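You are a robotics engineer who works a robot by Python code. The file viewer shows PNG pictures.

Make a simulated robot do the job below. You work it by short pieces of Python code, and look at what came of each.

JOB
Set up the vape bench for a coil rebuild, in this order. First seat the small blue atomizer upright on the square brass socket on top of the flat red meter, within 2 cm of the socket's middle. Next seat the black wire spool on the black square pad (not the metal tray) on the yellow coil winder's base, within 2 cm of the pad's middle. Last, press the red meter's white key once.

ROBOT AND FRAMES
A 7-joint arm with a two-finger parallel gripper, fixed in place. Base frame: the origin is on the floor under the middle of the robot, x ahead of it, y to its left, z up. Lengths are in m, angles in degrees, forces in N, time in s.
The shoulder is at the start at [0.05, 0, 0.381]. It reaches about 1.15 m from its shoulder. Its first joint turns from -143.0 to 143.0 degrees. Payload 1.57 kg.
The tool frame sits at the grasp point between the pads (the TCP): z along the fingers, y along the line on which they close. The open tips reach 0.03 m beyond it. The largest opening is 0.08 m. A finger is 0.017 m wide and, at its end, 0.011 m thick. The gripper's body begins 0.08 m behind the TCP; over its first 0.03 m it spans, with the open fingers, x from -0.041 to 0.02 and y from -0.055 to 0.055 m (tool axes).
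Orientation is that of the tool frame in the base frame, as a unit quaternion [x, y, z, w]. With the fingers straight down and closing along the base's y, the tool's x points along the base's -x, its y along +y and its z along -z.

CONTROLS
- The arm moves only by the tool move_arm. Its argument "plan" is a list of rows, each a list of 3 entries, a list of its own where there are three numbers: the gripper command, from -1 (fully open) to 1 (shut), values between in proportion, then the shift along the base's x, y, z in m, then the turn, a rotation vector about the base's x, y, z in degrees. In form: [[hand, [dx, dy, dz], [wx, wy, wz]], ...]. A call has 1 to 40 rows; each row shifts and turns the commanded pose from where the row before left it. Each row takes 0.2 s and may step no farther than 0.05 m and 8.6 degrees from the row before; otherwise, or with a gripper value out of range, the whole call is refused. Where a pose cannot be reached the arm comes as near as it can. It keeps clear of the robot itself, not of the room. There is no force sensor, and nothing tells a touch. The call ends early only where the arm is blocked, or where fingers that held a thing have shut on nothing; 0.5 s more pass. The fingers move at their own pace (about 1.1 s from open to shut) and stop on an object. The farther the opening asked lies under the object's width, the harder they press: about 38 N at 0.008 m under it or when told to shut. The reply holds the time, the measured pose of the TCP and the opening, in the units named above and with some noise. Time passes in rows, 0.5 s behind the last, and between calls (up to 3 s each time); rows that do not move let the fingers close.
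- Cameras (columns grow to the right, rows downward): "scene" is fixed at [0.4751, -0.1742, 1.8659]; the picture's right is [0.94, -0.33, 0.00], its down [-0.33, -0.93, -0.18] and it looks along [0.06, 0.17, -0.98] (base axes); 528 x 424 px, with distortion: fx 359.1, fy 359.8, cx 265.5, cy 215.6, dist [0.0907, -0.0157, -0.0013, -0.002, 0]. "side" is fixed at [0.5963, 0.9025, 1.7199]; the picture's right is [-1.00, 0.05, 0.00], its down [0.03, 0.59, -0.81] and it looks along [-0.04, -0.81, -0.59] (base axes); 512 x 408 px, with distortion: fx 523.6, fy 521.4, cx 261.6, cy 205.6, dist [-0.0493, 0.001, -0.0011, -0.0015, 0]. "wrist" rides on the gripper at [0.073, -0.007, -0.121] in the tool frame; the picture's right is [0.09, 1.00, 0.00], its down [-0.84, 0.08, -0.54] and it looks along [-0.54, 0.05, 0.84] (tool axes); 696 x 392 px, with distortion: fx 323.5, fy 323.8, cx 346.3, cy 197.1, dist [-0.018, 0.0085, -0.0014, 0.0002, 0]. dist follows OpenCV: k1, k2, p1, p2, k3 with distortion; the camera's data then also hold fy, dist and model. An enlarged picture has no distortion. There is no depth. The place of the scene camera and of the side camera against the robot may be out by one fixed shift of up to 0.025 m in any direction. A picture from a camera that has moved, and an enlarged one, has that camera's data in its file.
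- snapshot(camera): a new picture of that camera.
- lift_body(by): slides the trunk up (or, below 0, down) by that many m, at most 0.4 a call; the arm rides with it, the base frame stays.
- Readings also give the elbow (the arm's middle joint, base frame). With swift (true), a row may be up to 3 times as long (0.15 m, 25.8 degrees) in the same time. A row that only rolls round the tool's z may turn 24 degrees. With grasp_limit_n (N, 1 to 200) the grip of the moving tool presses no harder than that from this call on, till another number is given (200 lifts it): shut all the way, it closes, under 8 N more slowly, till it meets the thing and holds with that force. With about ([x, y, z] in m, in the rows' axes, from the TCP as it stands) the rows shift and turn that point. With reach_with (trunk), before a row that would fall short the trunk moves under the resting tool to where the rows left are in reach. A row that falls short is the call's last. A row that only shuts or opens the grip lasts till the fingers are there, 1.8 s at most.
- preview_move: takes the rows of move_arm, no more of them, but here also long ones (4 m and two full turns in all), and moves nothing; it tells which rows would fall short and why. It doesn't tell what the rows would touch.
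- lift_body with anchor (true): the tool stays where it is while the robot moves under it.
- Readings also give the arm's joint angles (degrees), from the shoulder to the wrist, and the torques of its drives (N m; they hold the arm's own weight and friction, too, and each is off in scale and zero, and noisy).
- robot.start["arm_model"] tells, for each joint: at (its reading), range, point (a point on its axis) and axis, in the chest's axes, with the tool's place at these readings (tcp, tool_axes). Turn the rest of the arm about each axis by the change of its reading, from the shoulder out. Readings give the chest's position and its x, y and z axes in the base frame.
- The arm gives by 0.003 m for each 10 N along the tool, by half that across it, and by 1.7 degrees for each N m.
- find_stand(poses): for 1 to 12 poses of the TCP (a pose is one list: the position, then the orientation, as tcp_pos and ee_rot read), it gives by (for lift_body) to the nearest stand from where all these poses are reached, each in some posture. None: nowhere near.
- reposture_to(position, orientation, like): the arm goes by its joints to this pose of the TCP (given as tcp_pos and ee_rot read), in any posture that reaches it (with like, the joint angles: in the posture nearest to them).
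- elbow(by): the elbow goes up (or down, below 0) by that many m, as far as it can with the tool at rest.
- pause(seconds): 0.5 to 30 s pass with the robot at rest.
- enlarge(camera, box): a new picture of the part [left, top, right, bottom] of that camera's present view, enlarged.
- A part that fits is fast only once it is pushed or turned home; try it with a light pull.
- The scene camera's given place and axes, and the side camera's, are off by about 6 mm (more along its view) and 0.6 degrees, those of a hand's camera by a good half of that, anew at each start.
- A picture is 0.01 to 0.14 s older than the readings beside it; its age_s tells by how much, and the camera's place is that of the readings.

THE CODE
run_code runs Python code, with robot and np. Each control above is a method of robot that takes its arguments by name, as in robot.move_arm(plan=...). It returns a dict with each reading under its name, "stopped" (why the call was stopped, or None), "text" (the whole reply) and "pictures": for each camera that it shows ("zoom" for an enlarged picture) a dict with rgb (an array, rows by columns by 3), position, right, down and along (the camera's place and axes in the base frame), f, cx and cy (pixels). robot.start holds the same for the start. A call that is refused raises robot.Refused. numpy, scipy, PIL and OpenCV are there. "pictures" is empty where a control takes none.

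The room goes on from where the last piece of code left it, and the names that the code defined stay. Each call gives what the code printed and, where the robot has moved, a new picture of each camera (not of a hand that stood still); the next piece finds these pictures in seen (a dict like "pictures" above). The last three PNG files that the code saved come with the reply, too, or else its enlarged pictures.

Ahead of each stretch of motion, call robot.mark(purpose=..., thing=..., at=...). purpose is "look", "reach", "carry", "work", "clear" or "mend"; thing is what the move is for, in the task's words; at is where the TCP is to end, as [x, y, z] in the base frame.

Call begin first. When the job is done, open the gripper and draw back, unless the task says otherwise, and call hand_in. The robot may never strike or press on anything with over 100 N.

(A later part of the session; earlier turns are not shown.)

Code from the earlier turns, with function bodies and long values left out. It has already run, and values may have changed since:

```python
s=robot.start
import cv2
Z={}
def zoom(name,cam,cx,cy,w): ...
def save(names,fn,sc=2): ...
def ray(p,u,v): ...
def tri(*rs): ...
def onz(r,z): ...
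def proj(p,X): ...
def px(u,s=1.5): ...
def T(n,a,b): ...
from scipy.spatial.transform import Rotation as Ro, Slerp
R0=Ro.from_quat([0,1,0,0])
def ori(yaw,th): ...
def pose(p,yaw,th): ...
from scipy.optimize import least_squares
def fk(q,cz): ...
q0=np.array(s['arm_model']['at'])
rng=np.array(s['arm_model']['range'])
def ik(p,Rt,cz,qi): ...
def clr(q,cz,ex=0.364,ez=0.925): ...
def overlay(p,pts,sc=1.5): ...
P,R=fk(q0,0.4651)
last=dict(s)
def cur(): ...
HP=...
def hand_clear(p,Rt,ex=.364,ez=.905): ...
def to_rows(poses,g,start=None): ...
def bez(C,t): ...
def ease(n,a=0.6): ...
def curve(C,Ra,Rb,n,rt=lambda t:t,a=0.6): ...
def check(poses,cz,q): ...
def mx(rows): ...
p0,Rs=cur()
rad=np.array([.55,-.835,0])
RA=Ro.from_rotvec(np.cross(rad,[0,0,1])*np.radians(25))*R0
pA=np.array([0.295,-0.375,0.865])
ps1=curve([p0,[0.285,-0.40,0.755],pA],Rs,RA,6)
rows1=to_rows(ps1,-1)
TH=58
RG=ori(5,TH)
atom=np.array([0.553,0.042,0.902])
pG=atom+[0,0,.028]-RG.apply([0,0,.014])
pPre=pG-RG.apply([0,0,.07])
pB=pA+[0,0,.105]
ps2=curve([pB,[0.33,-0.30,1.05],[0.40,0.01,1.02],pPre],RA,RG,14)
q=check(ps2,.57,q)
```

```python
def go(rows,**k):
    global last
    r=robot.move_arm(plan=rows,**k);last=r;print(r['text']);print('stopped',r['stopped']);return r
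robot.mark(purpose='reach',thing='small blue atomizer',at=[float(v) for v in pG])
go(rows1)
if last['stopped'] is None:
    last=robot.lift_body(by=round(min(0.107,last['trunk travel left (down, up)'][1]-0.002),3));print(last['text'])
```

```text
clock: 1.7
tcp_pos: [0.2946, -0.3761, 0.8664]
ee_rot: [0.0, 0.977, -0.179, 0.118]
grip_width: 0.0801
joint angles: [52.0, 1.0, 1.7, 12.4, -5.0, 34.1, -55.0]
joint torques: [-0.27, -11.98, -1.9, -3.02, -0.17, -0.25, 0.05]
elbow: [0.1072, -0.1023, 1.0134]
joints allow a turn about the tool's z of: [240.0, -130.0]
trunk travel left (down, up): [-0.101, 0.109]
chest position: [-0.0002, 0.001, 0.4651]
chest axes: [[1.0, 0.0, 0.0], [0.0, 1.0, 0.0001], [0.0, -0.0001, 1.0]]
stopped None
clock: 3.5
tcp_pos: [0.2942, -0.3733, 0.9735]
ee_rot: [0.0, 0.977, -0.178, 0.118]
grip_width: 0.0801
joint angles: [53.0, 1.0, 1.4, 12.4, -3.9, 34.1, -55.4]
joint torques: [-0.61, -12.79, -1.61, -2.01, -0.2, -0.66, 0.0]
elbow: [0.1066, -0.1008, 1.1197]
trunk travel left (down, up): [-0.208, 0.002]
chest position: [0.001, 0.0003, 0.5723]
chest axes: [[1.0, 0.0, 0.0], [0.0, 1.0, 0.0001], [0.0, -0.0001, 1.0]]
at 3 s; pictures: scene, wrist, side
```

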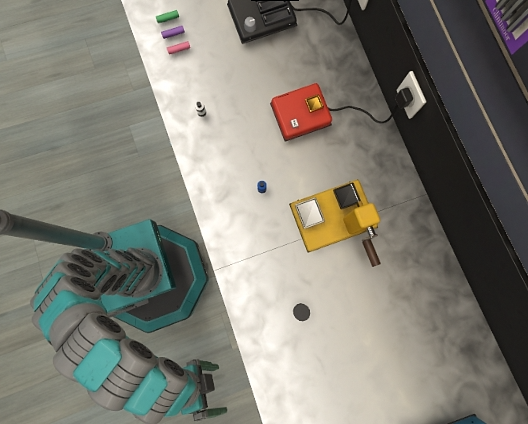

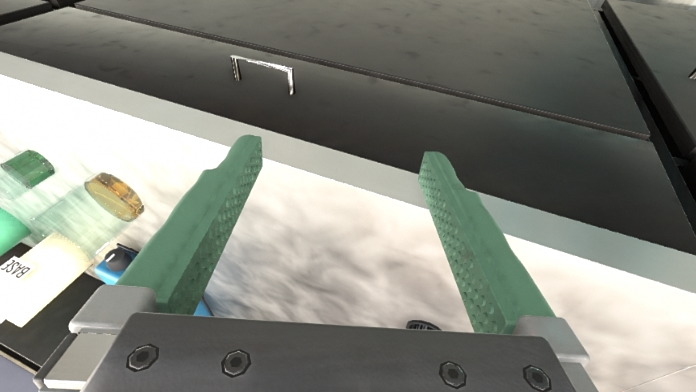

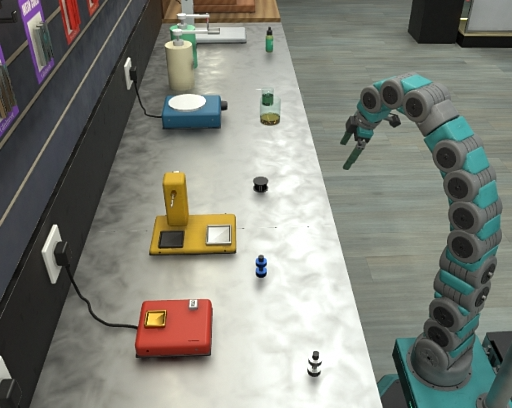

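```python
W1=seen['wrist'];st1=cur()
zoom('f_sc','scene',205,387,88); zoom('f_si','side',362,140,86)
p,Rt=cur()
tips=[p+Rt.apply([x,y,.03]) for x in(-.0085,.0085) for y in(-.051,-.04,.04,.051)]
sh=np.array([0,.021,.023])
save([overlay(Z['f_sc'],np.array(tips)+sh),overlay(Z['f_si'],np.array(tips)+sh)],'f.png',1)
save([overlay(W1,tips,2)],'fw.png',1)
# counter edge from wrist picture
for uv in [(2,74),(200,136),(330,176),(600,264),(694,293)]:
    o,d=ray(W1,*uv);print(o+d*(0.364-o[0])/d[0])
```

```text
f.png [(638, 792, 3), (638, 768, 3)]
fw.png [(784, 1392, 3)]
[ 0.364  -0.7875  0.8984]
[ 0.364  -0.5374  0.8986]
[ 0.364  -0.4156  0.8981]
[ 0.364  -0.2257  0.902 ]
[ 0.364  -0.1742  0.9019]
at 3 s; pictures: f.png, fw.png
```

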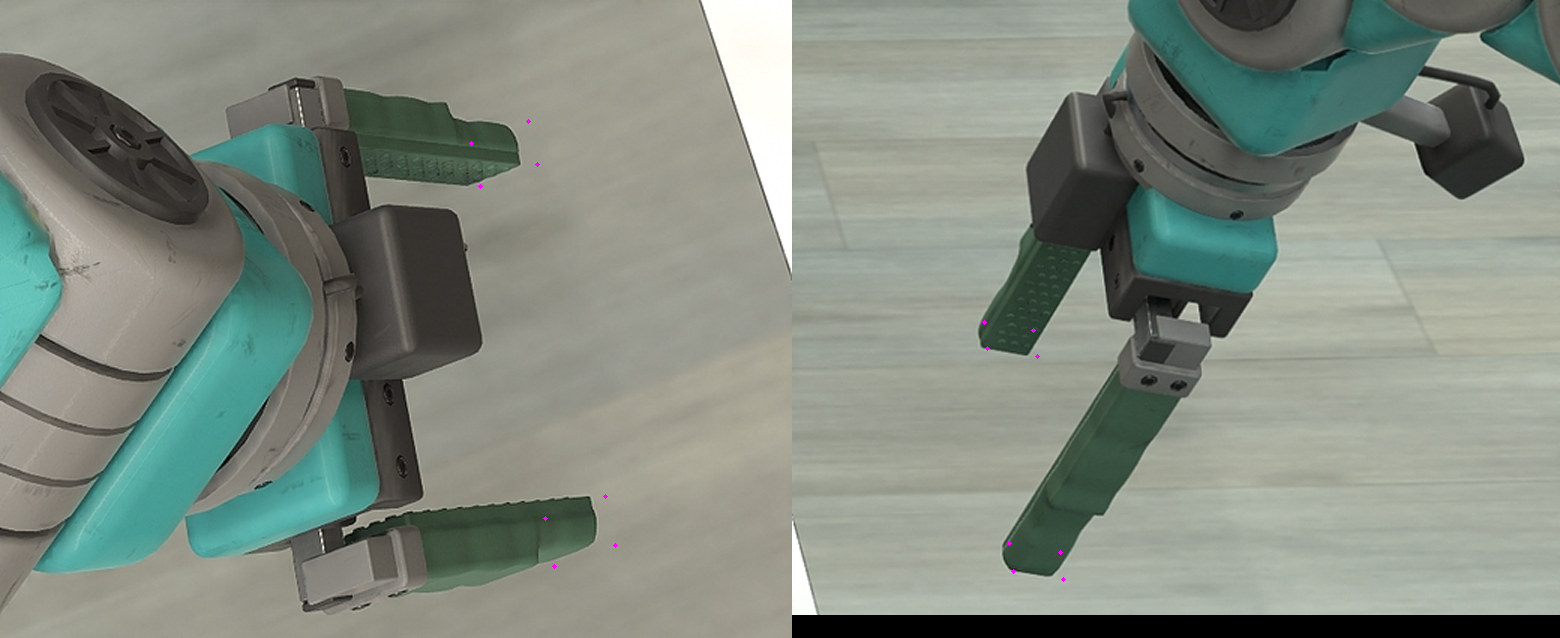

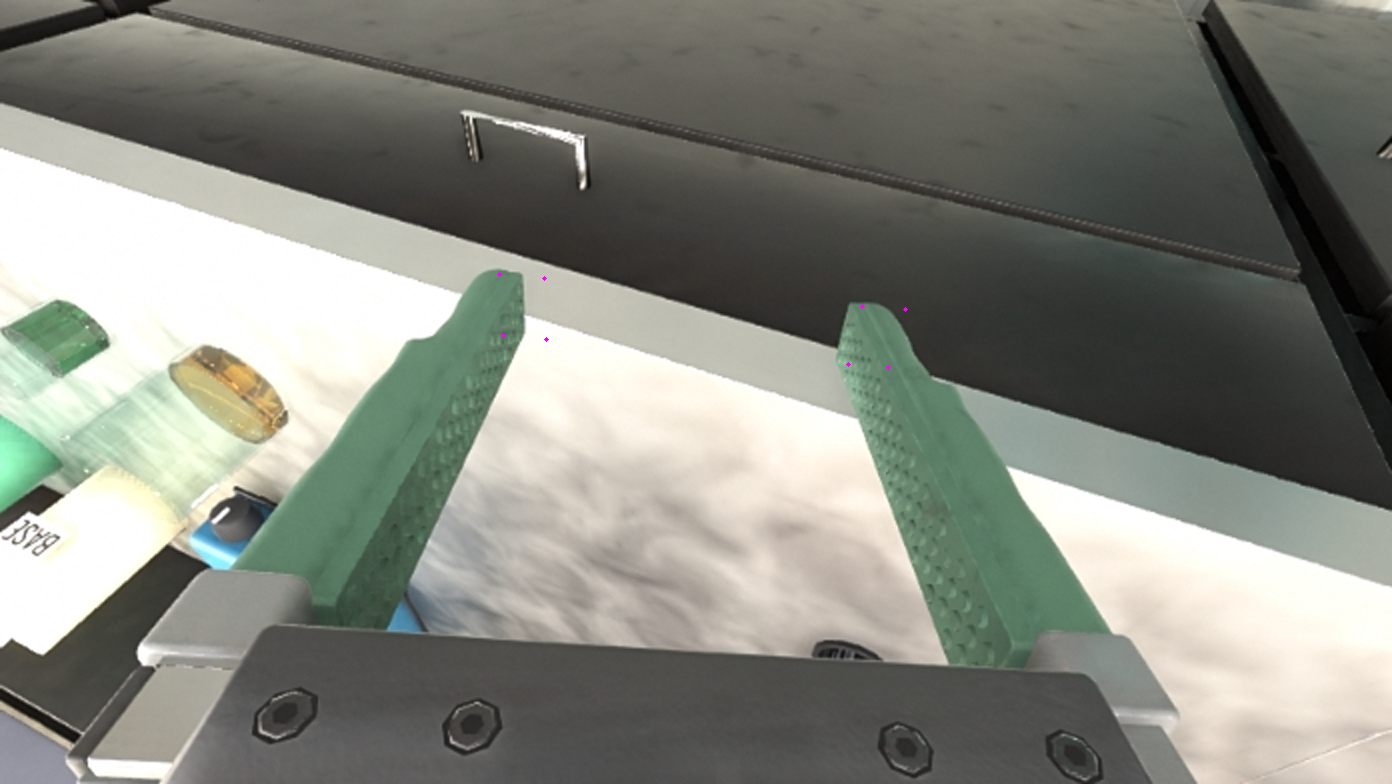

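```python
OBS={'scene':[],'side':[]}
def addobs(cam,pic,X,uv): OBS[cam].append((np.array(X),ray(pic,*uv)[1]))
p,Rt=cur()
for t,uv in [([-.0075,.0405,.03],(520,165)),([.0075,.0405,.03],(470,185)),([-.0075,-.0405,.03],(591,497))]: addobs('scene',Z['f_sc'],p+Rt.apply(t),(px(uv[0]),px(uv[1])))
for t,uv in [([-.0075,-.0405,.03],(983,348)),([.0075,-.0405,.03],(1028,355))]: addobs('side',Z['f_si'],p+Rt.apply(t),(px(uv[0]-792),px(uv[1])))
ps2=curve([p,[0.33,-0.30,1.03],[0.40,0.01,1.02],pPre],Rt,RG,14)
rows2=to_rows(ps2,np.linspace(-1,-0.3,14));print(mx(rows2),min(hand_clear(*a) for a in ps2))
pv=robot.preview_move(plan=rows2)['text'];print(pv)
if 'every row' in pv: go(rows2)
```

```text
(np.float64(0.04327829172651382), np.float64(4.6031885032610145)) 0.04598320740318518
every row is in reach
clock: 8.2
tcp_pos: [0.4831, 0.0332, 0.9722]
ee_rot: [-0.039, 0.874, 0.018, 0.485]
grip_width: 0.0511
joint angles: [2.7, -8.0, -3.4, 25.8, 17.5, 14.5, -13.4]
joint torques: [0.0, -5.49, 0.17, -3.4, 0.13, -0.72, -0.01]
elbow: [0.0289, 0.029, 1.0878]
joints allow a turn about the tool's z of: [0.0, -220.0]
trunk travel left (down, up): [-0.208, 0.002]
chest position: [-0.0011, 0.0017, 0.5744]
chest axes: [[1.0, 0.0, 0.0004], [0.0, 1.0, -0.0011], [-0.0004, 0.0011, 1.0]]
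stopped None
at 8 s; pictures: scene, wrist, side
```

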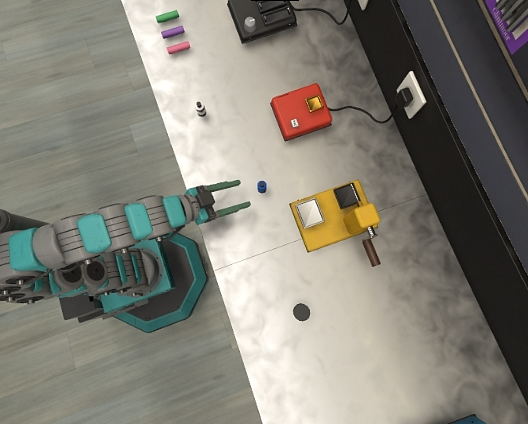

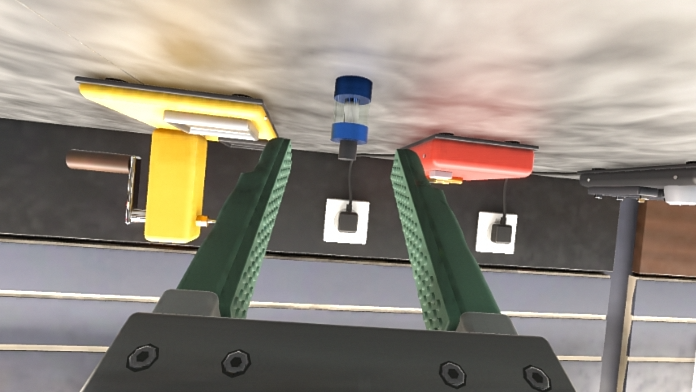

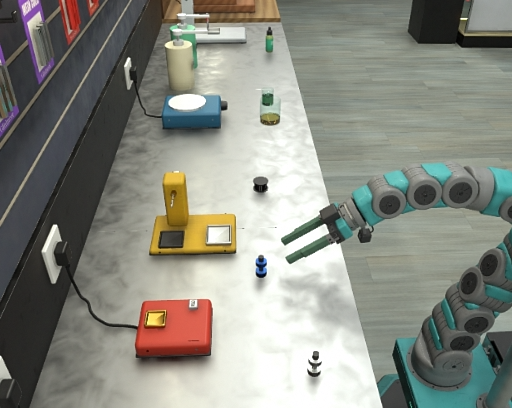

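```python
r=robot.snapshot(camera='wrist');print(r['text']);W2=r['pictures']['wrist'];print({k:v for k,v in W2.items() if k!='rgb'})
zoom('g_sc','scene',238,196,80); zoom('g_si','side',290,252,86); zoom('g_w','wrist',346,125,220)
p,Rt=cur();w=last['grip_width']/2
tips=[p+Rt.apply([x,y,.03]) for x in(-.0075,.0075) for y in(-w,w)]
save([overlay(Z['g_sc'],np.array(tips)+sh),overlay(Z['g_si'],np.array(tips)+sh)],'f.png',1)
save([overlay(Z['g_w'],tips+[atom,atom+[0,0,.051]],2)],'fw.png',1)
print({k:v for k,v in Z['g_w'].items() if k!='rgb'})
```

```text
taken
{'position': array([0.3418, 0.0148, 0.9741]), 'right': array([-0.1333,  0.9874, -0.0851]), 'down': array([-0.0243,  0.0826,  0.9963]), 'along': array([0.9908, 0.135 , 0.0129]), 'f': 323.5, 'cx': 346.3, 'cy': 197.1, 'fy': 323.8, 'dist': array([-0.018 ,  0.0085, -0.0014,  0.0002,  0.    ]), 'model': 'radial', 'age_s': 0.029}
f.png [(638, 792, 3), (638, 768, 3)]
fw.png [(780, 1392, 3)]
{'position': array([0.3418, 0.0148, 0.9741]), 'right': array([-0.1333,  0.9874, -0.0851]), 'down': array([-0.0243,  0.0826,  0.9963]), 'along': array([0.9908, 0.135 , 0.0129]), 'f': 1013.9, 'cx': 349.0, 'cy': 420.9, 'age_s': 0.029}
at 8 s; pictures: f.png, fw.png
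```

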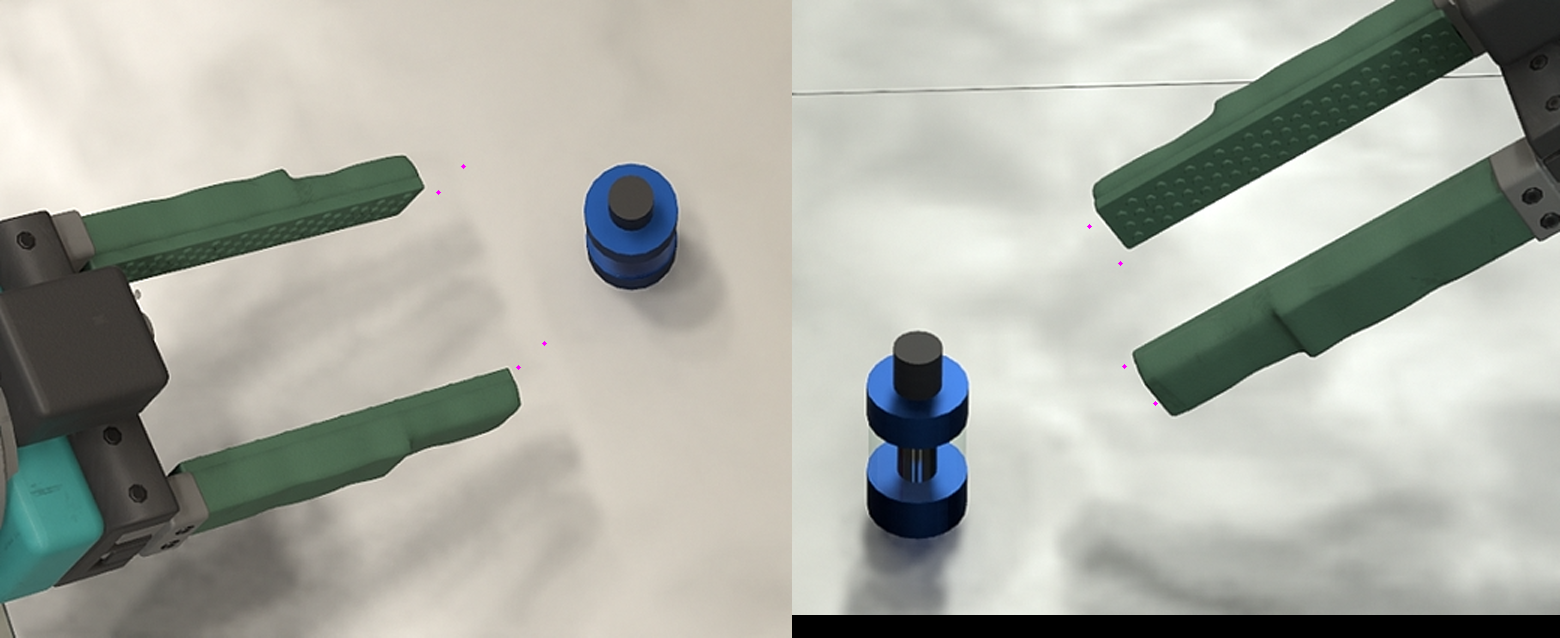

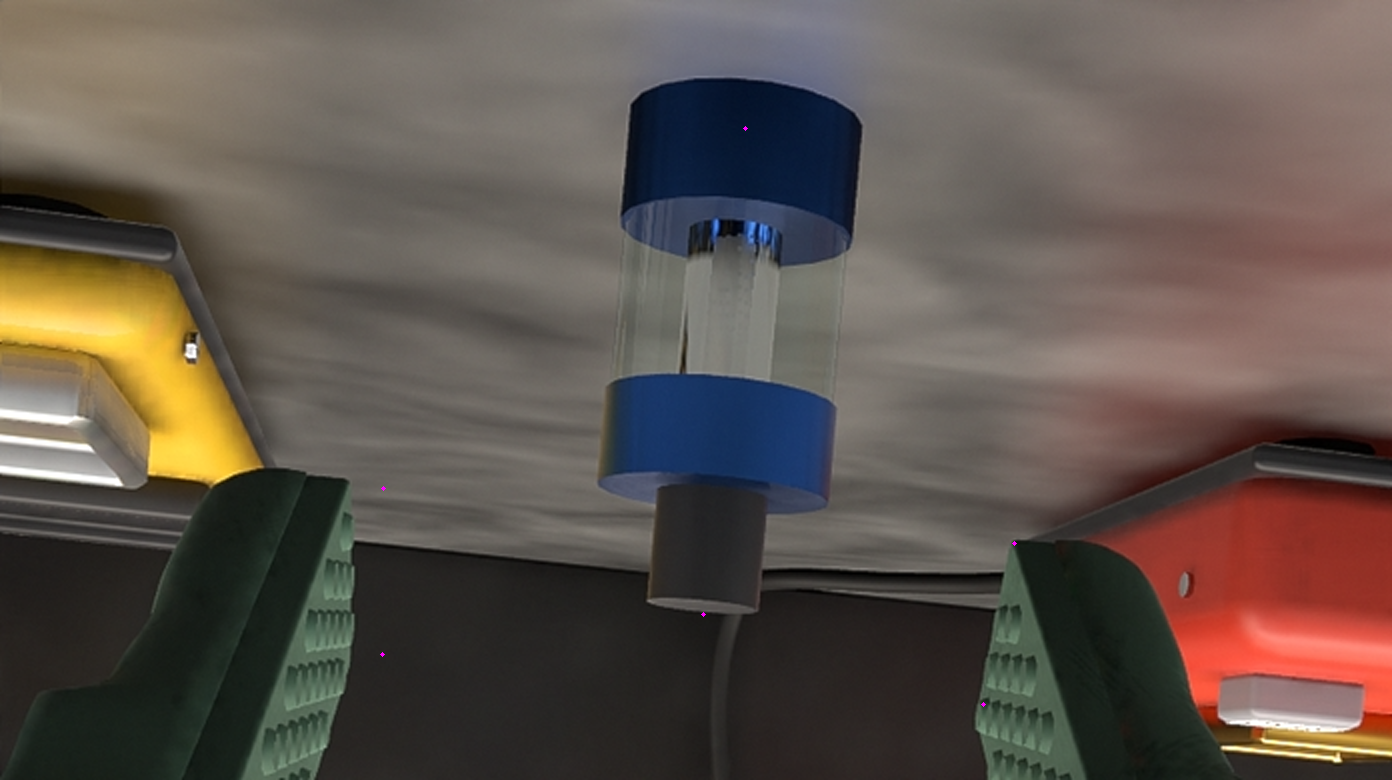

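```python
a=T('g',(423,187),(1133,351));b=T('g',(508,369),(1097,210));print(a,b,np.linalg.norm(a[0]-b[0]))
true=p+Rt.apply([-.0075,0,.03]);off=(a[0]+b[0])/2-true;print('off',off)
print('atom tip',T('g',(630,198),(918,348)))
print('atom',np.array([0.5533,0.0625,0.9245])-off)
print(p+Rt.apply([0.073,-0.007,-0.121]),W2['position'])
for t,uv in [([-.0075,.0265,.03],(423,187)),([.0075,.0265,.03],(399,213)),([-.0075,-.0265,.03],(508,369))]: addobs('scene',Z['g_sc'],p+Rt.apply(t),(px(uv[0]),px(uv[1])))
for t,uv in [([-.0075,-.0265,.03],(1097,210)),([.0075,-.0265,.03],(1129,248)),([-.0075,.0265,.03],(1133,351))]: addobs('side',Z['g_si'],p+Rt.apply(t),(px(uv[0]-792),px(uv[1])))
o,d=ray(Z['g_w'],px(703,2),px(606,2));print('wrist tip',o+d*(0.558-o[0])/d[0])
print('wrist dist',0.0244*1013.9*2/233)
for uv in [(347,479),(1013,541)]:
    o,d=ray(Z['g_w'],px(uv[0],2),px(uv[1],2));ot=Rt.inv().apply(o-p);dt=Rt.inv().apply(d);print(ot+dt*(.03-ot[2])/dt[2])
```

```text
(array([0.5033, 0.0793, 0.9872]), [0.0045, 0.0045]) (array([0.508 , 0.0273, 0.9872]), [0.0043, 0.0043]) 0.052211971807239764
off [-0.0068  0.0176  0.0245]
atom tip (array([0.5532, 0.0624, 0.975 ]), [0.0046, 0.0046])
atom [0.5601 0.0449 0.9   ]
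[0.3429 0.0142 0.9744] [0.3418 0.0148 0.9741]
wrist tip [0.558  0.0426 0.9516]
wrist dist 0.21235330472103006
[ 0.008  -0.0284  0.03  ]
[0.0077 0.0255 0.03  ]
at 8 s; pictures: none, as the robot has not moved
```

```python
atom=np.array([0.559,0.0445,0.900])
pG=atom+[0,0,.028]-RG.apply([0,0,.015])
p,Rt=cur()
robot.mark(purpose='reach',thing='small blue atomizer',at=[float(v) for v in pG])
rows=to_rows(curve([p,pG],Rt,RG,5),-0.3)
go(rows)
zoom('g_sc','scene',252,190,70); zoom('g_si','side',285,262,100); zoom('g_w','wrist',346,170,260)
save(['g_sc','g_si'],'f.png',1.5);save(['g_w'],'fw.png',1.5)
```

```text
clock: 10.1
tcp_pos: [0.5455, 0.0445, 0.9395]
ee_rot: [-0.038, 0.873, 0.021, 0.485]
grip_width: 0.0511
joint angles: [0.5, -5.3, -3.9, 25.9, 18.3, 11.7, -12.8]
joint torques: [0.01, -8.23, 0.53, -2.97, 0.13, -0.86, 0.04]
elbow: [0.0921, 0.0286, 1.0857]
joints allow a turn about the tool's z of: [10.0, -220.0]
trunk travel left (down, up): [-0.208, 0.002]
chest position: [-0.0009, 0.0018, 0.5745]
chest axes: [[1.0, 0.0, 0.0], [0.0, 1.0, -0.0012], [0.0, 0.0012, 1.0]]
stopped None
f.png [(638, 792, 3), (638, 768, 3)]
fw.png [(585, 1044, 3)]
at 10 s; pictures: scene, wrist, side, f.png, fw.png
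```

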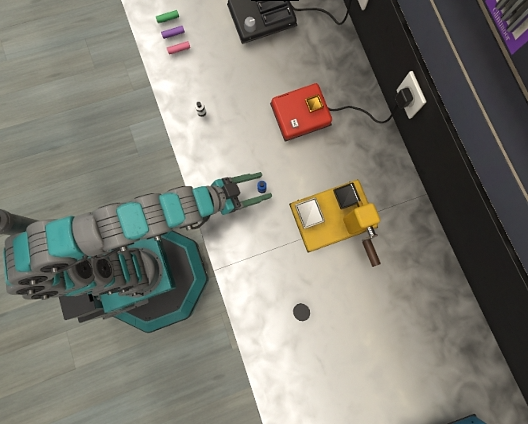

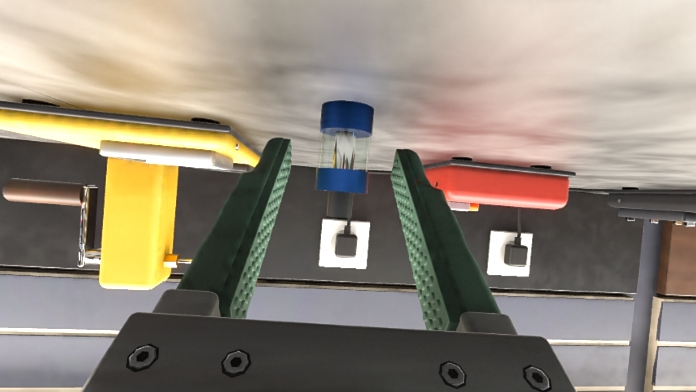

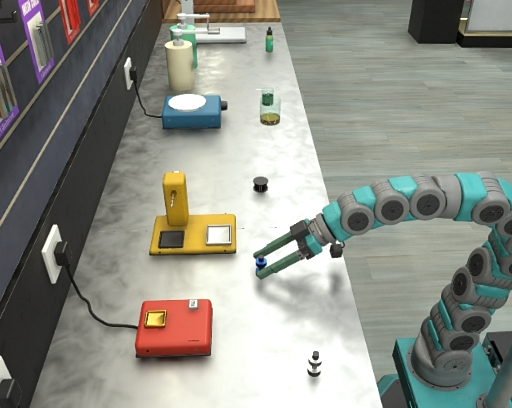

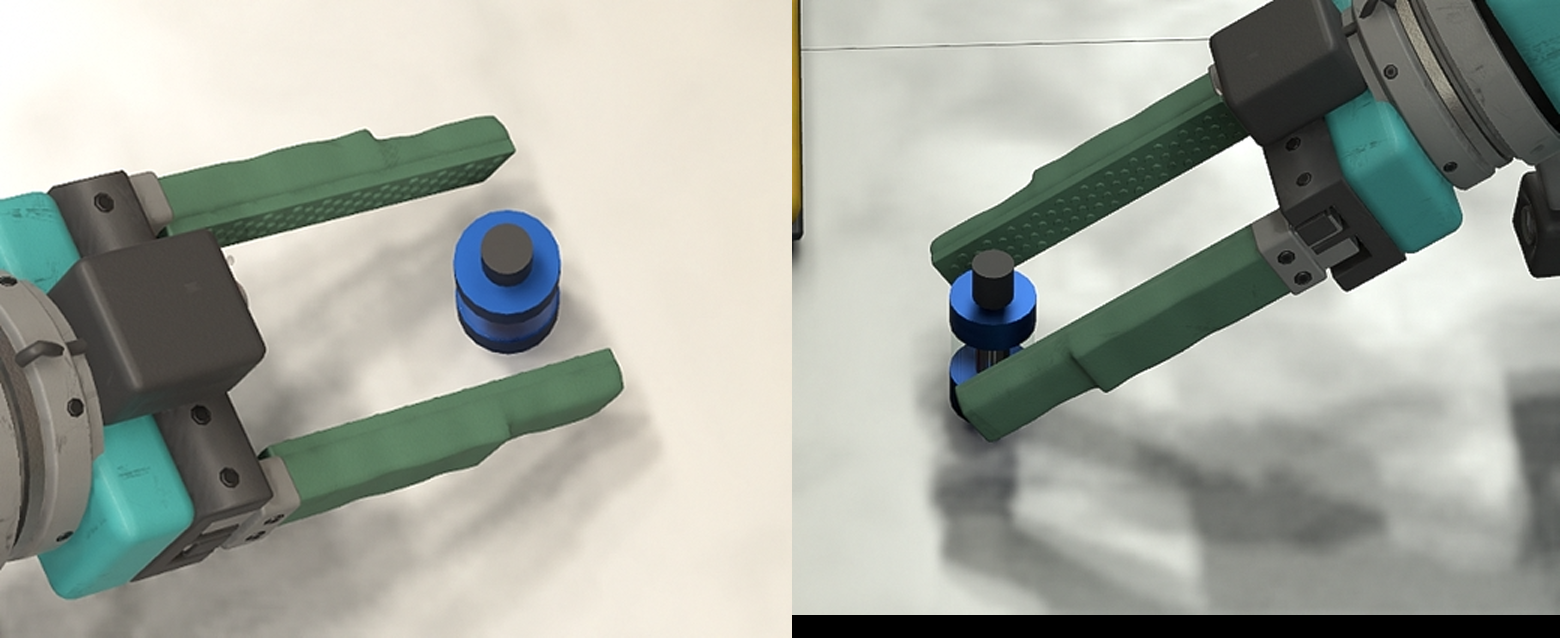

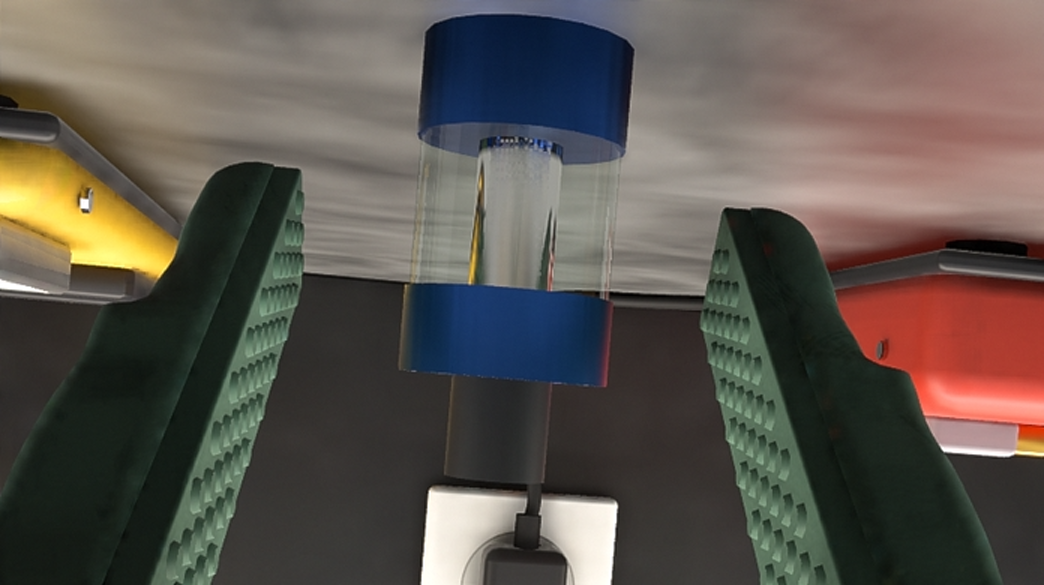

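```python
p,Rt=cur()
a=T('g',(515,150),(957,388));b=T('g',(609,349),(933,263));print((a[0]+b[0])/2-(p+Rt.apply([-.0075,0,.03])))
for t,uv in [([-.0075,.0265,.03],(515,150)),([.0075,.0265,.03],(486,180)),([-.0075,-.0265,.03],(609,349))]: addobs('scene',Z['g_sc'],p+Rt.apply(t),(px(uv[0]),px(uv[1])))
for t,uv in [([-.0075,-.0265,.03],(933,263)),([-.0075,.0265,.03],(957,388))]: addobs('side',Z['g_si'],p+Rt.apply(t),(px(uv[0]-792),px(uv[1])))
W3=seen['wrist']
go([[1,[0,0,0],[0,0,0]]],grasp_limit_n=15)
pGrasp,RGrasp=cur()
zoom('g_w','wrist',346,170,260);save(['g_w'],'fw.png',1.5)
zoom('k_sc','scene',314,104,40); zoom('k_si','side',156,318,44);save(['k_sc','k_si'],'k.png',1.5)
zoom('m_w','wrist',495,190,170);save(['m_w'],'mw.png',2)
```

```text
[-0.0077  0.0165  0.0241]
clock: 12.3
tcp_pos: [0.5443, 0.0454, 0.9376]
ee_rot: [-0.038, 0.874, 0.02, 0.484]
grip_width: 0.0239
joint angles: [0.4, -5.3, -3.9, 26.0, 18.3, 11.6, -12.7]
joint torques: [-0.36, -7.77, 0.48, -2.37, 0.15, -0.2, 0.02]
elbow: [0.0921, 0.0286, 1.0857]
joints allow a turn about the tool's z of: [10.0, -220.0]
trunk travel left (down, up): [-0.208, 0.002]
chest position: [-0.0009, 0.0018, 0.5745]
chest axes: [[1.0, 0.0, -0.0001], [0.0, 1.0, -0.0011], [0.0001, 0.0011, 1.0]]
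stopped None
fw.png [(585, 1044, 3)]
k.png [(638, 792, 3), (638, 768, 3)]
mw.png [(780, 1392, 3)]
at 12 s; pictures: scene, wrist, side, fw.png, k.png, mw.png
```

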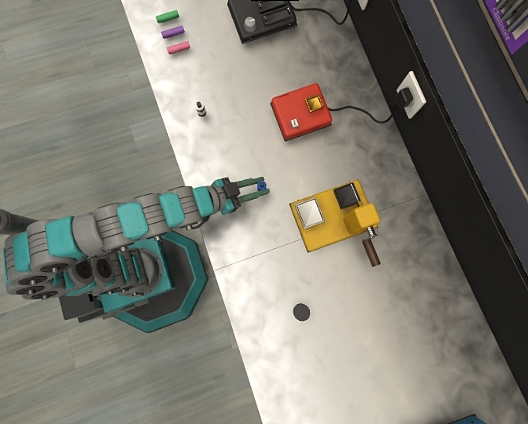

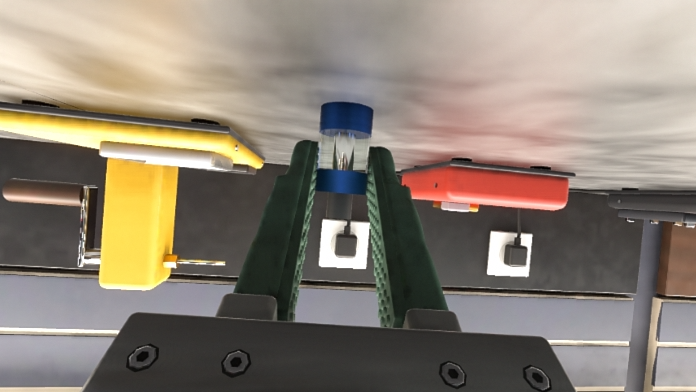

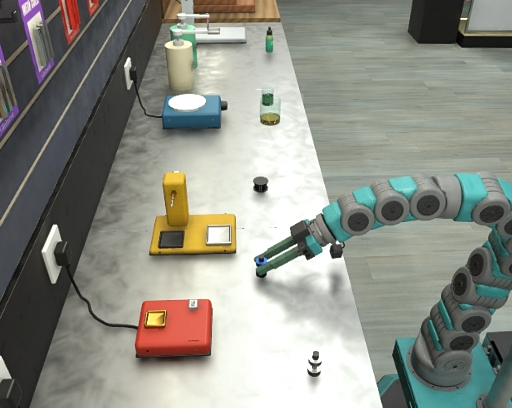

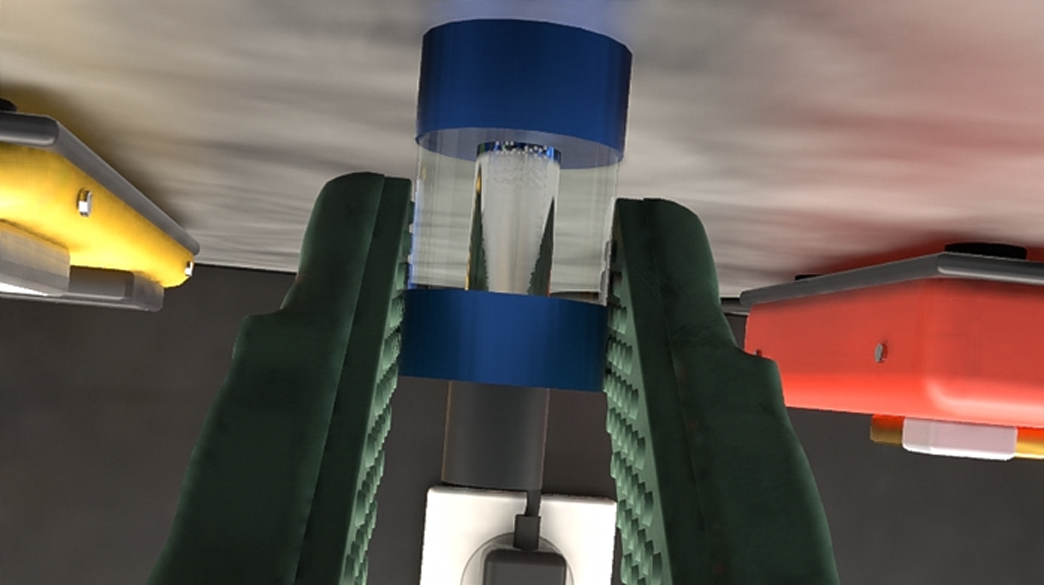

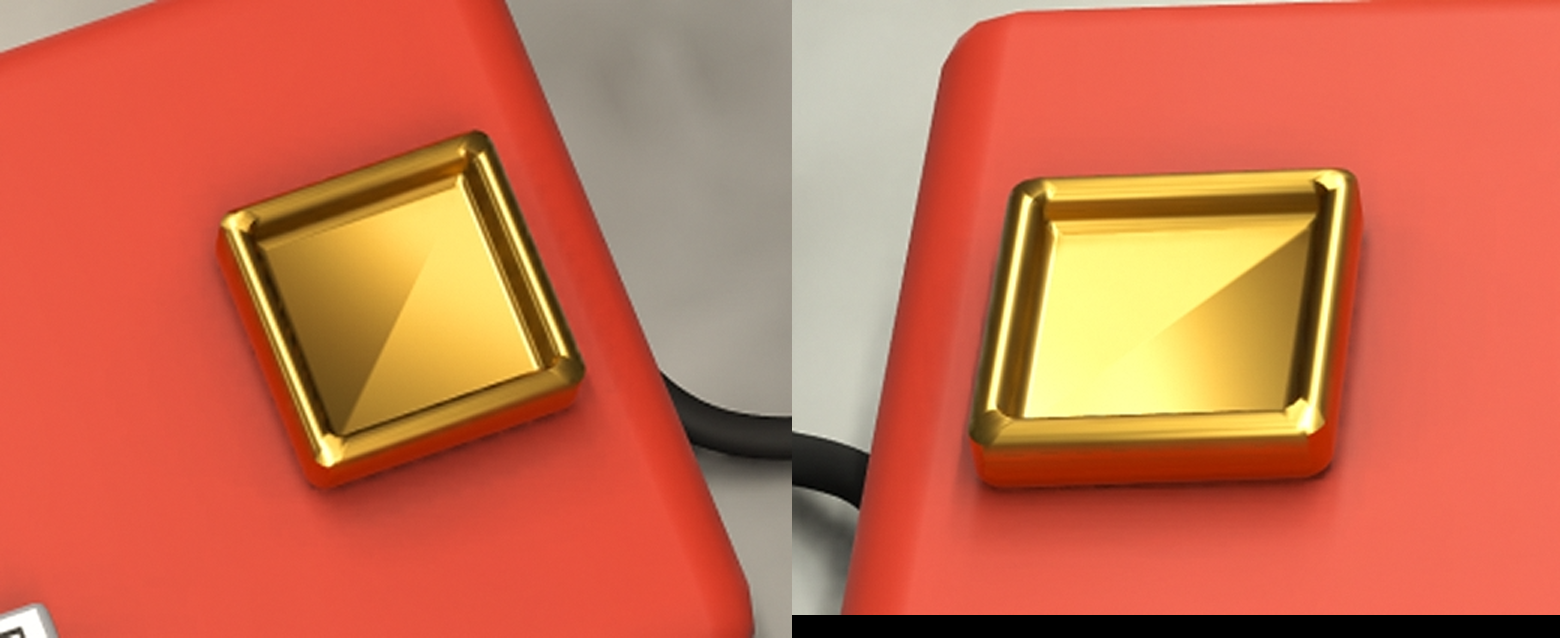

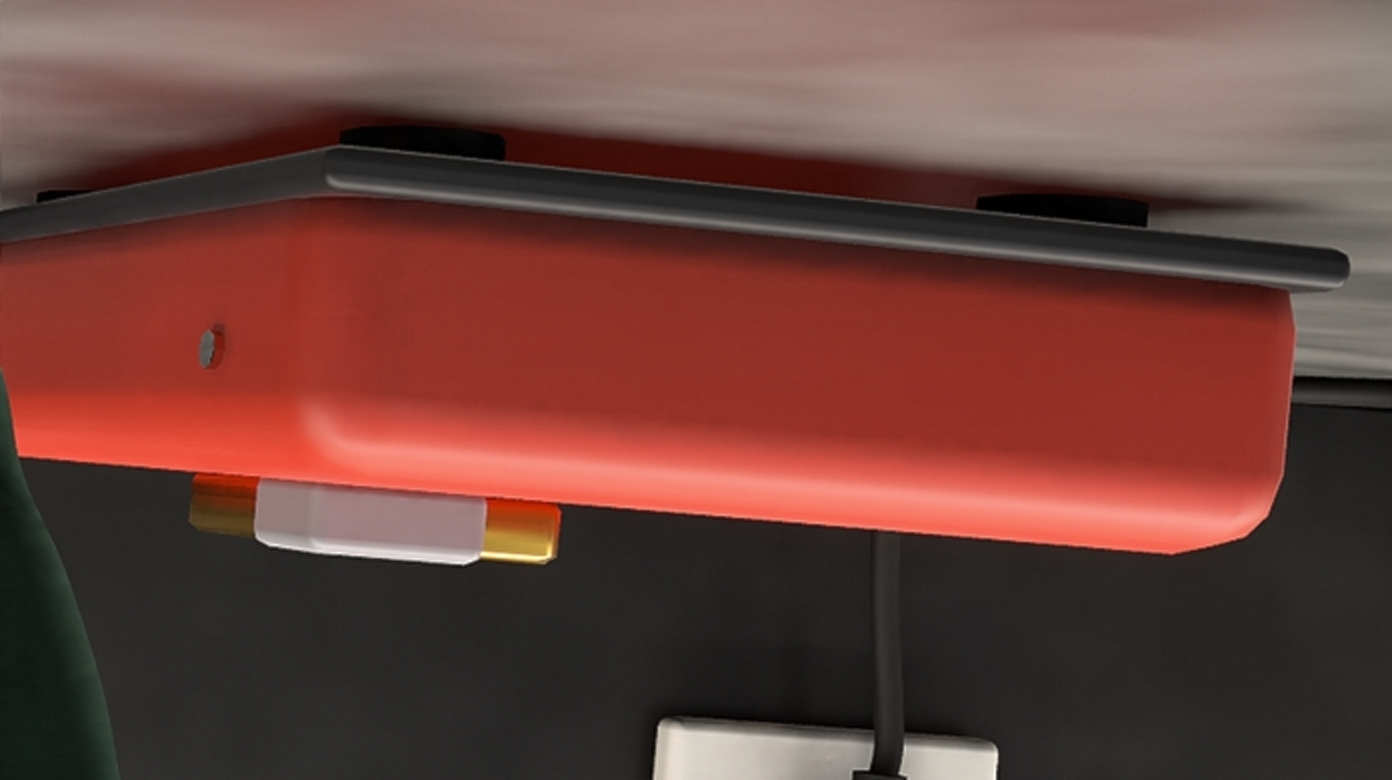

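```python
pGrasp=np.array([0.5449,0.045,0.9388])
atomT=RG.inv().apply(np.array([0.560,0.046,0.900])-pGrasp)   # atomizer's foot in the tool frame
print(atomT)
sock=np.array([0.766,0.209,0.944]);RS=ori(16,TH)
pSeat=sock-RS.apply(atomT);pHov=pSeat+[0,0,.018]
p,Rt=cur()
ps=curve([p,p+[0,0,.09],pHov+[-.05,-.04,.04],pHov],Rt,RS,13)
q=check(ps,.574,np.array(last['joint angles']))
print(np.array([a+b.apply(atomT) for a,b in ps]))
rows=to_rows(ps,1);print(mx(rows))
pv=robot.preview_move(plan=rows)['text'];print(pv)
if 'every row' in pv:
    robot.mark(purpose='carry',thing='small blue atomizer',at=[float(v) for v in pSeat])
    go(rows)
    zoom('k2_sc','scene',310,104,60); zoom('k2_si','side',165,305,80);save(['k2_sc','k2_si'],'k.png',1.5)
    zoom('k_w','wrist',346,130,260);save(['k_w'],'fw.png',2)
```

```text
[ 0.0249 -0.0003  0.0334]
[0.545 0.046 0.95 ] [-5. -5. -0. 25. -0. 12. -0.] 0.0 arm 0.127 hand 0.016
[0.551 0.05  0.966] [-6. -5.  0. 24.  0. 13. -1.] 0.0 arm 0.144 hand 0.033
[0.562 0.059 0.984] [-6. -4.  0. 23.  0. 14. -1.] 0.0 arm 0.161 hand 0.05
[0.579 0.072 0.998] [-8. -2.  0. 21.  0. 15. -0.] 0.0 arm 0.175 hand 0.064
[0.6   0.088 1.009] [-9. -1. -0. 19. -0. 16.  0.] 0.0 arm 0.186 hand 0.075
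[0.622 0.105 1.016] [-11.   0.  -0.  17.  -1.  17.   1.] 0.0 arm 0.194 hand 0.082
[0.646 0.123 1.021] [-12.   2.  -0.  16.  -1.  18.   1.] 0.0 arm 0.198 hand 0.087
[0.67  0.142 1.022] [-13.   4.  -0.  14.  -1.  18.   1.] 0.0 arm 0.199 hand 0.088
[0.692 0.159 1.021] [-14.   5.  -0.  12.  -1.  19.   1.] 0.0 arm 0.198 hand 0.087
[0.712 0.175 1.018] [-15.   7.  -0.  11.  -1.  20.   1.] 0.0 arm 0.187 hand 0.084
[0.73  0.188 1.013] [-16.   8.  -0.  10.  -1.  20.   1.] 0.0 arm 0.168 hand 0.079
[0.743 0.198 1.007] [-16.   9.  -0.   9.  -0.  20.   1.] 0.0 arm 0.152 hand 0.073
[0.751 0.205 1.001] [-16.   9.  -0.   8.  -0.  20.   0.] 0.0 arm 0.142 hand 0.067
[[0.5604 0.0472 0.9111]
 [0.5656 0.0513 0.9277]
 [0.5769 0.0602 0.9447]
 [0.5938 0.0734 0.9592]
 [0.6145 0.0896 0.9701]
 [0.6374 0.1074 0.9776]
 [0.6611 0.126  0.9819]
 [0.6847 0.1444 0.9834]
 [0.707  0.162  0.9823]
 [0.7272 0.1779 0.979 ]
 [0.7443 0.1915 0.9739]
 [0.7574 0.2021 0.9678]
 [0.766  0.209  0.962 ]]
(np.float64(0.03029808388764498), np.float64(1.1064291323307807))
every row is in reach
clock: 15.4
tcp_pos: [0.7528, 0.2052, 1.0027]
ee_rot: [-0.123, 0.866, 0.068, 0.48]
grip_width: 0.0239
joint angles: [1.9, 9.3, -8.5, 7.4, 18.3, 20.8, -0.8]
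joint torques: [-0.5, -19.59, 4.53, -3.29, -0.07, -1.09, 0.05]
elbow: [0.3284, 0.0824, 1.0544]
joints allow a turn about the tool's z of: [170.0, -170.0]
trunk travel left (down, up): [-0.208, 0.002]
chest position: [0.0002, 0.0012, 0.5736]
chest axes: [[1.0, 0.0, -0.0018], [0.0, 1.0, -0.0017], [0.0018, 0.0017, 1.0]]
stopped None
k.png [(638, 792, 3), (638, 768, 3)]
fw.png [(780, 1392, 3)]
at 15 s; pictures: scene, wrist, side, k.png, fw.png
```

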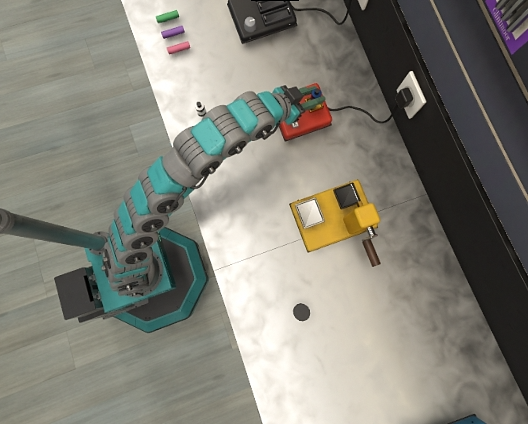

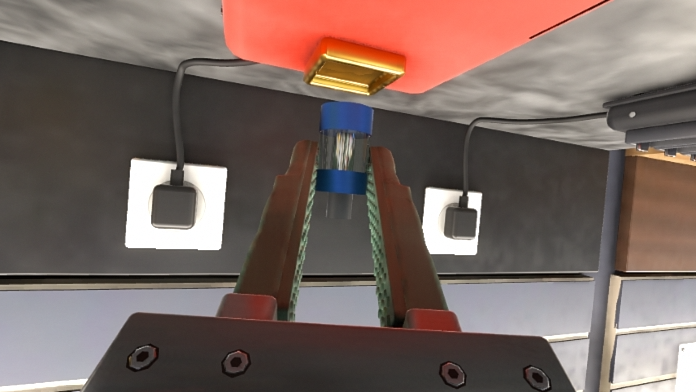

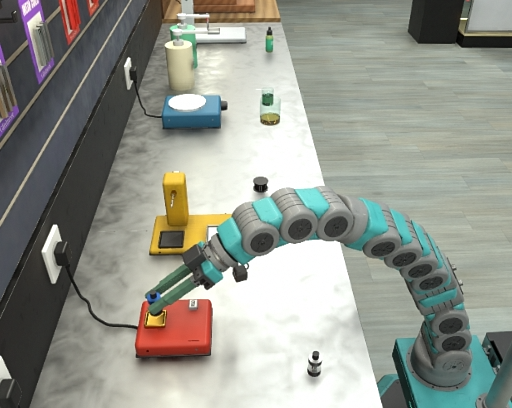

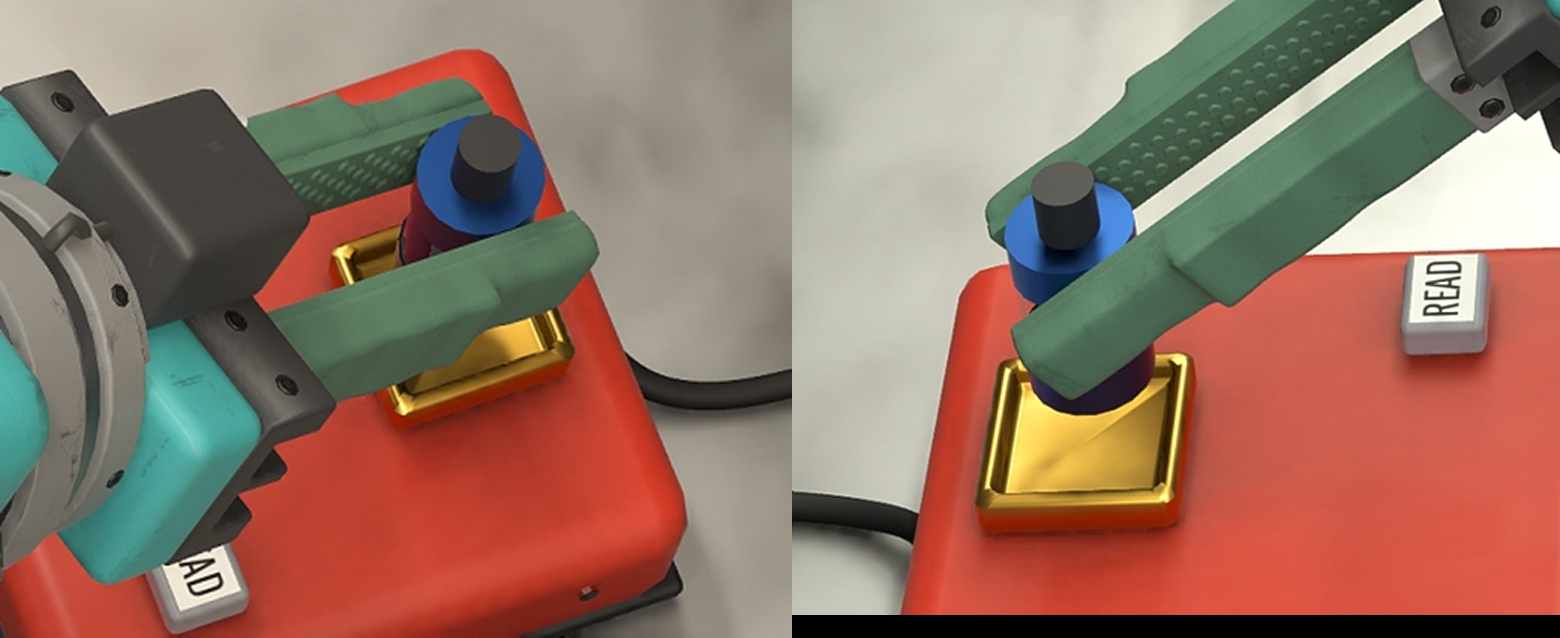

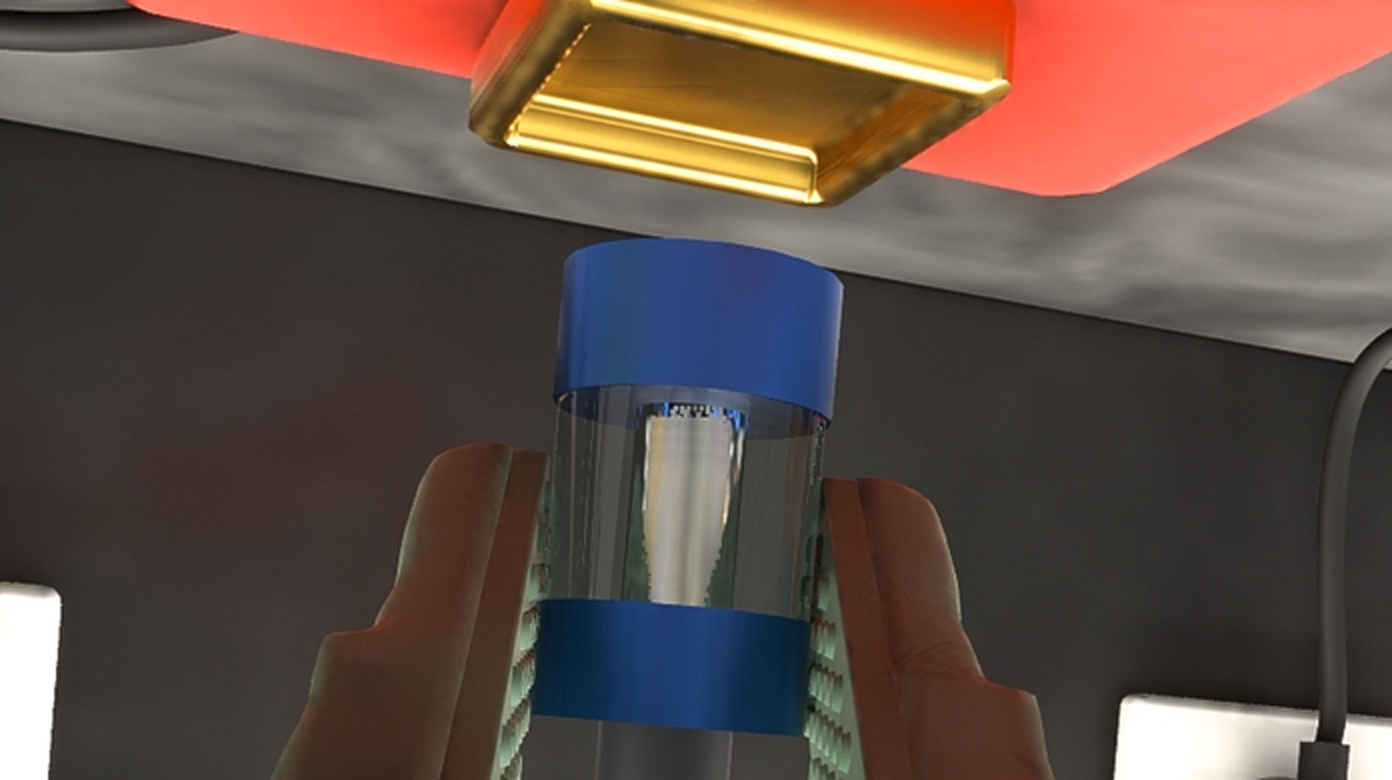

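```python
tip=T('k2',(490,145),(1062,185));top=T('k2',(480,176),(1070,227));print(tip,top)
cs=[T('k',a,b)[0] for a,b in [((236,220),(1308,417)),((476,143),(988,424)),((571,371),(1030,188)),((326,455),(1338,178))]]
print(np.array(cs),np.mean(cs,0))
foot=tip[0]-[0,0,.0507];print('foot->rim centre',np.mean(cs,0)-foot)
p,Rt=cur();print('offset here',foot-(p+Rt.apply(atomT)))
# wrist: far corner rim top and floor
c=np.array([0.766+.0175,0.209+.0175])
for uv in [(820,205),(808,152)]:
    o,d=ray(Z['k_w'],px(uv[0],2),px(uv[1],2));print(o+d*(c[0]-o[0])/d[0])
o,d=ray(Z['k_w'],px(706,2),px(240,2));print('foot near edge',o+d*(0.767-.0117-o[0])/d[0])
print(clr(last['joint angles'],.574,ex=.37,ez=.9))
```

```text
(array([0.7566, 0.2235, 1.0386]), [0.0046, 0.0046]) (array([0.7563, 0.2236, 1.0273]), [0.0047, 0.0047])
[[0.7419 0.243  0.9732]
 [0.7767 0.2427 0.9734]
 [0.7768 0.2076 0.9729]
 [0.7419 0.2074 0.9725]] [0.7593 0.2252 0.973 ]
foot->rim centre [ 0.0027  0.0017 -0.0149]
offset here [-0.0108  0.0144  0.024 ]
[0.7835 0.2231 0.9502]
[0.7835 0.2213 0.9451]
foot near edge [0.7553 0.202  0.964 ]
0.14376805222816522
at 15 s; pictures: none, as the robot has not moved
```

```python
Z0=[0,0,0]
go([[1,[0.0017,0.0011,-0.006],Z0],[1,[0.001,0.0006,-0.007],Z0],[1,[0,0,-0.0045],Z0],[1,[0,0,-0.0022],Z0]])
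zoom('k2_sc','scene',310,104,60); zoom('k2_si','side',165,305,80);save(['k2_sc','k2_si'],'k.png',1.5)
zoom('k_w','wrist',346,130,260);save(['k_w'],'fw.png',2)
```

```text
clock: 16.6
tcp_pos: [0.756, 0.208, 0.9824]
ee_rot: [-0.123, 0.866, 0.068, 0.48]
grip_width: 0.0239
joint angles: [1.1, 8.8, -8.6, 9.1, 19.1, 19.1, -2.0]
joint torques: [0.16, -21.17, 4.36, -3.3, -0.15, -1.35, 0.04]
elbow: [0.3254, 0.0876, 1.0504]
joints allow a turn about the tool's z of: [170.0, -170.0]
trunk travel left (down, up): [-0.208, 0.002]
chest position: [0.0003, 0.0012, 0.5736]
chest axes: [[1.0, 0.0, -0.0018], [0.0, 1.0, -0.0017], [0.0018, 0.0017, 1.0]]
stopped None
k.png [(638, 792, 3), (638, 768, 3)]
fw.png [(780, 1392, 3)]
at 17 s; pictures: scene, wrist, side, k.png, fw.png
```

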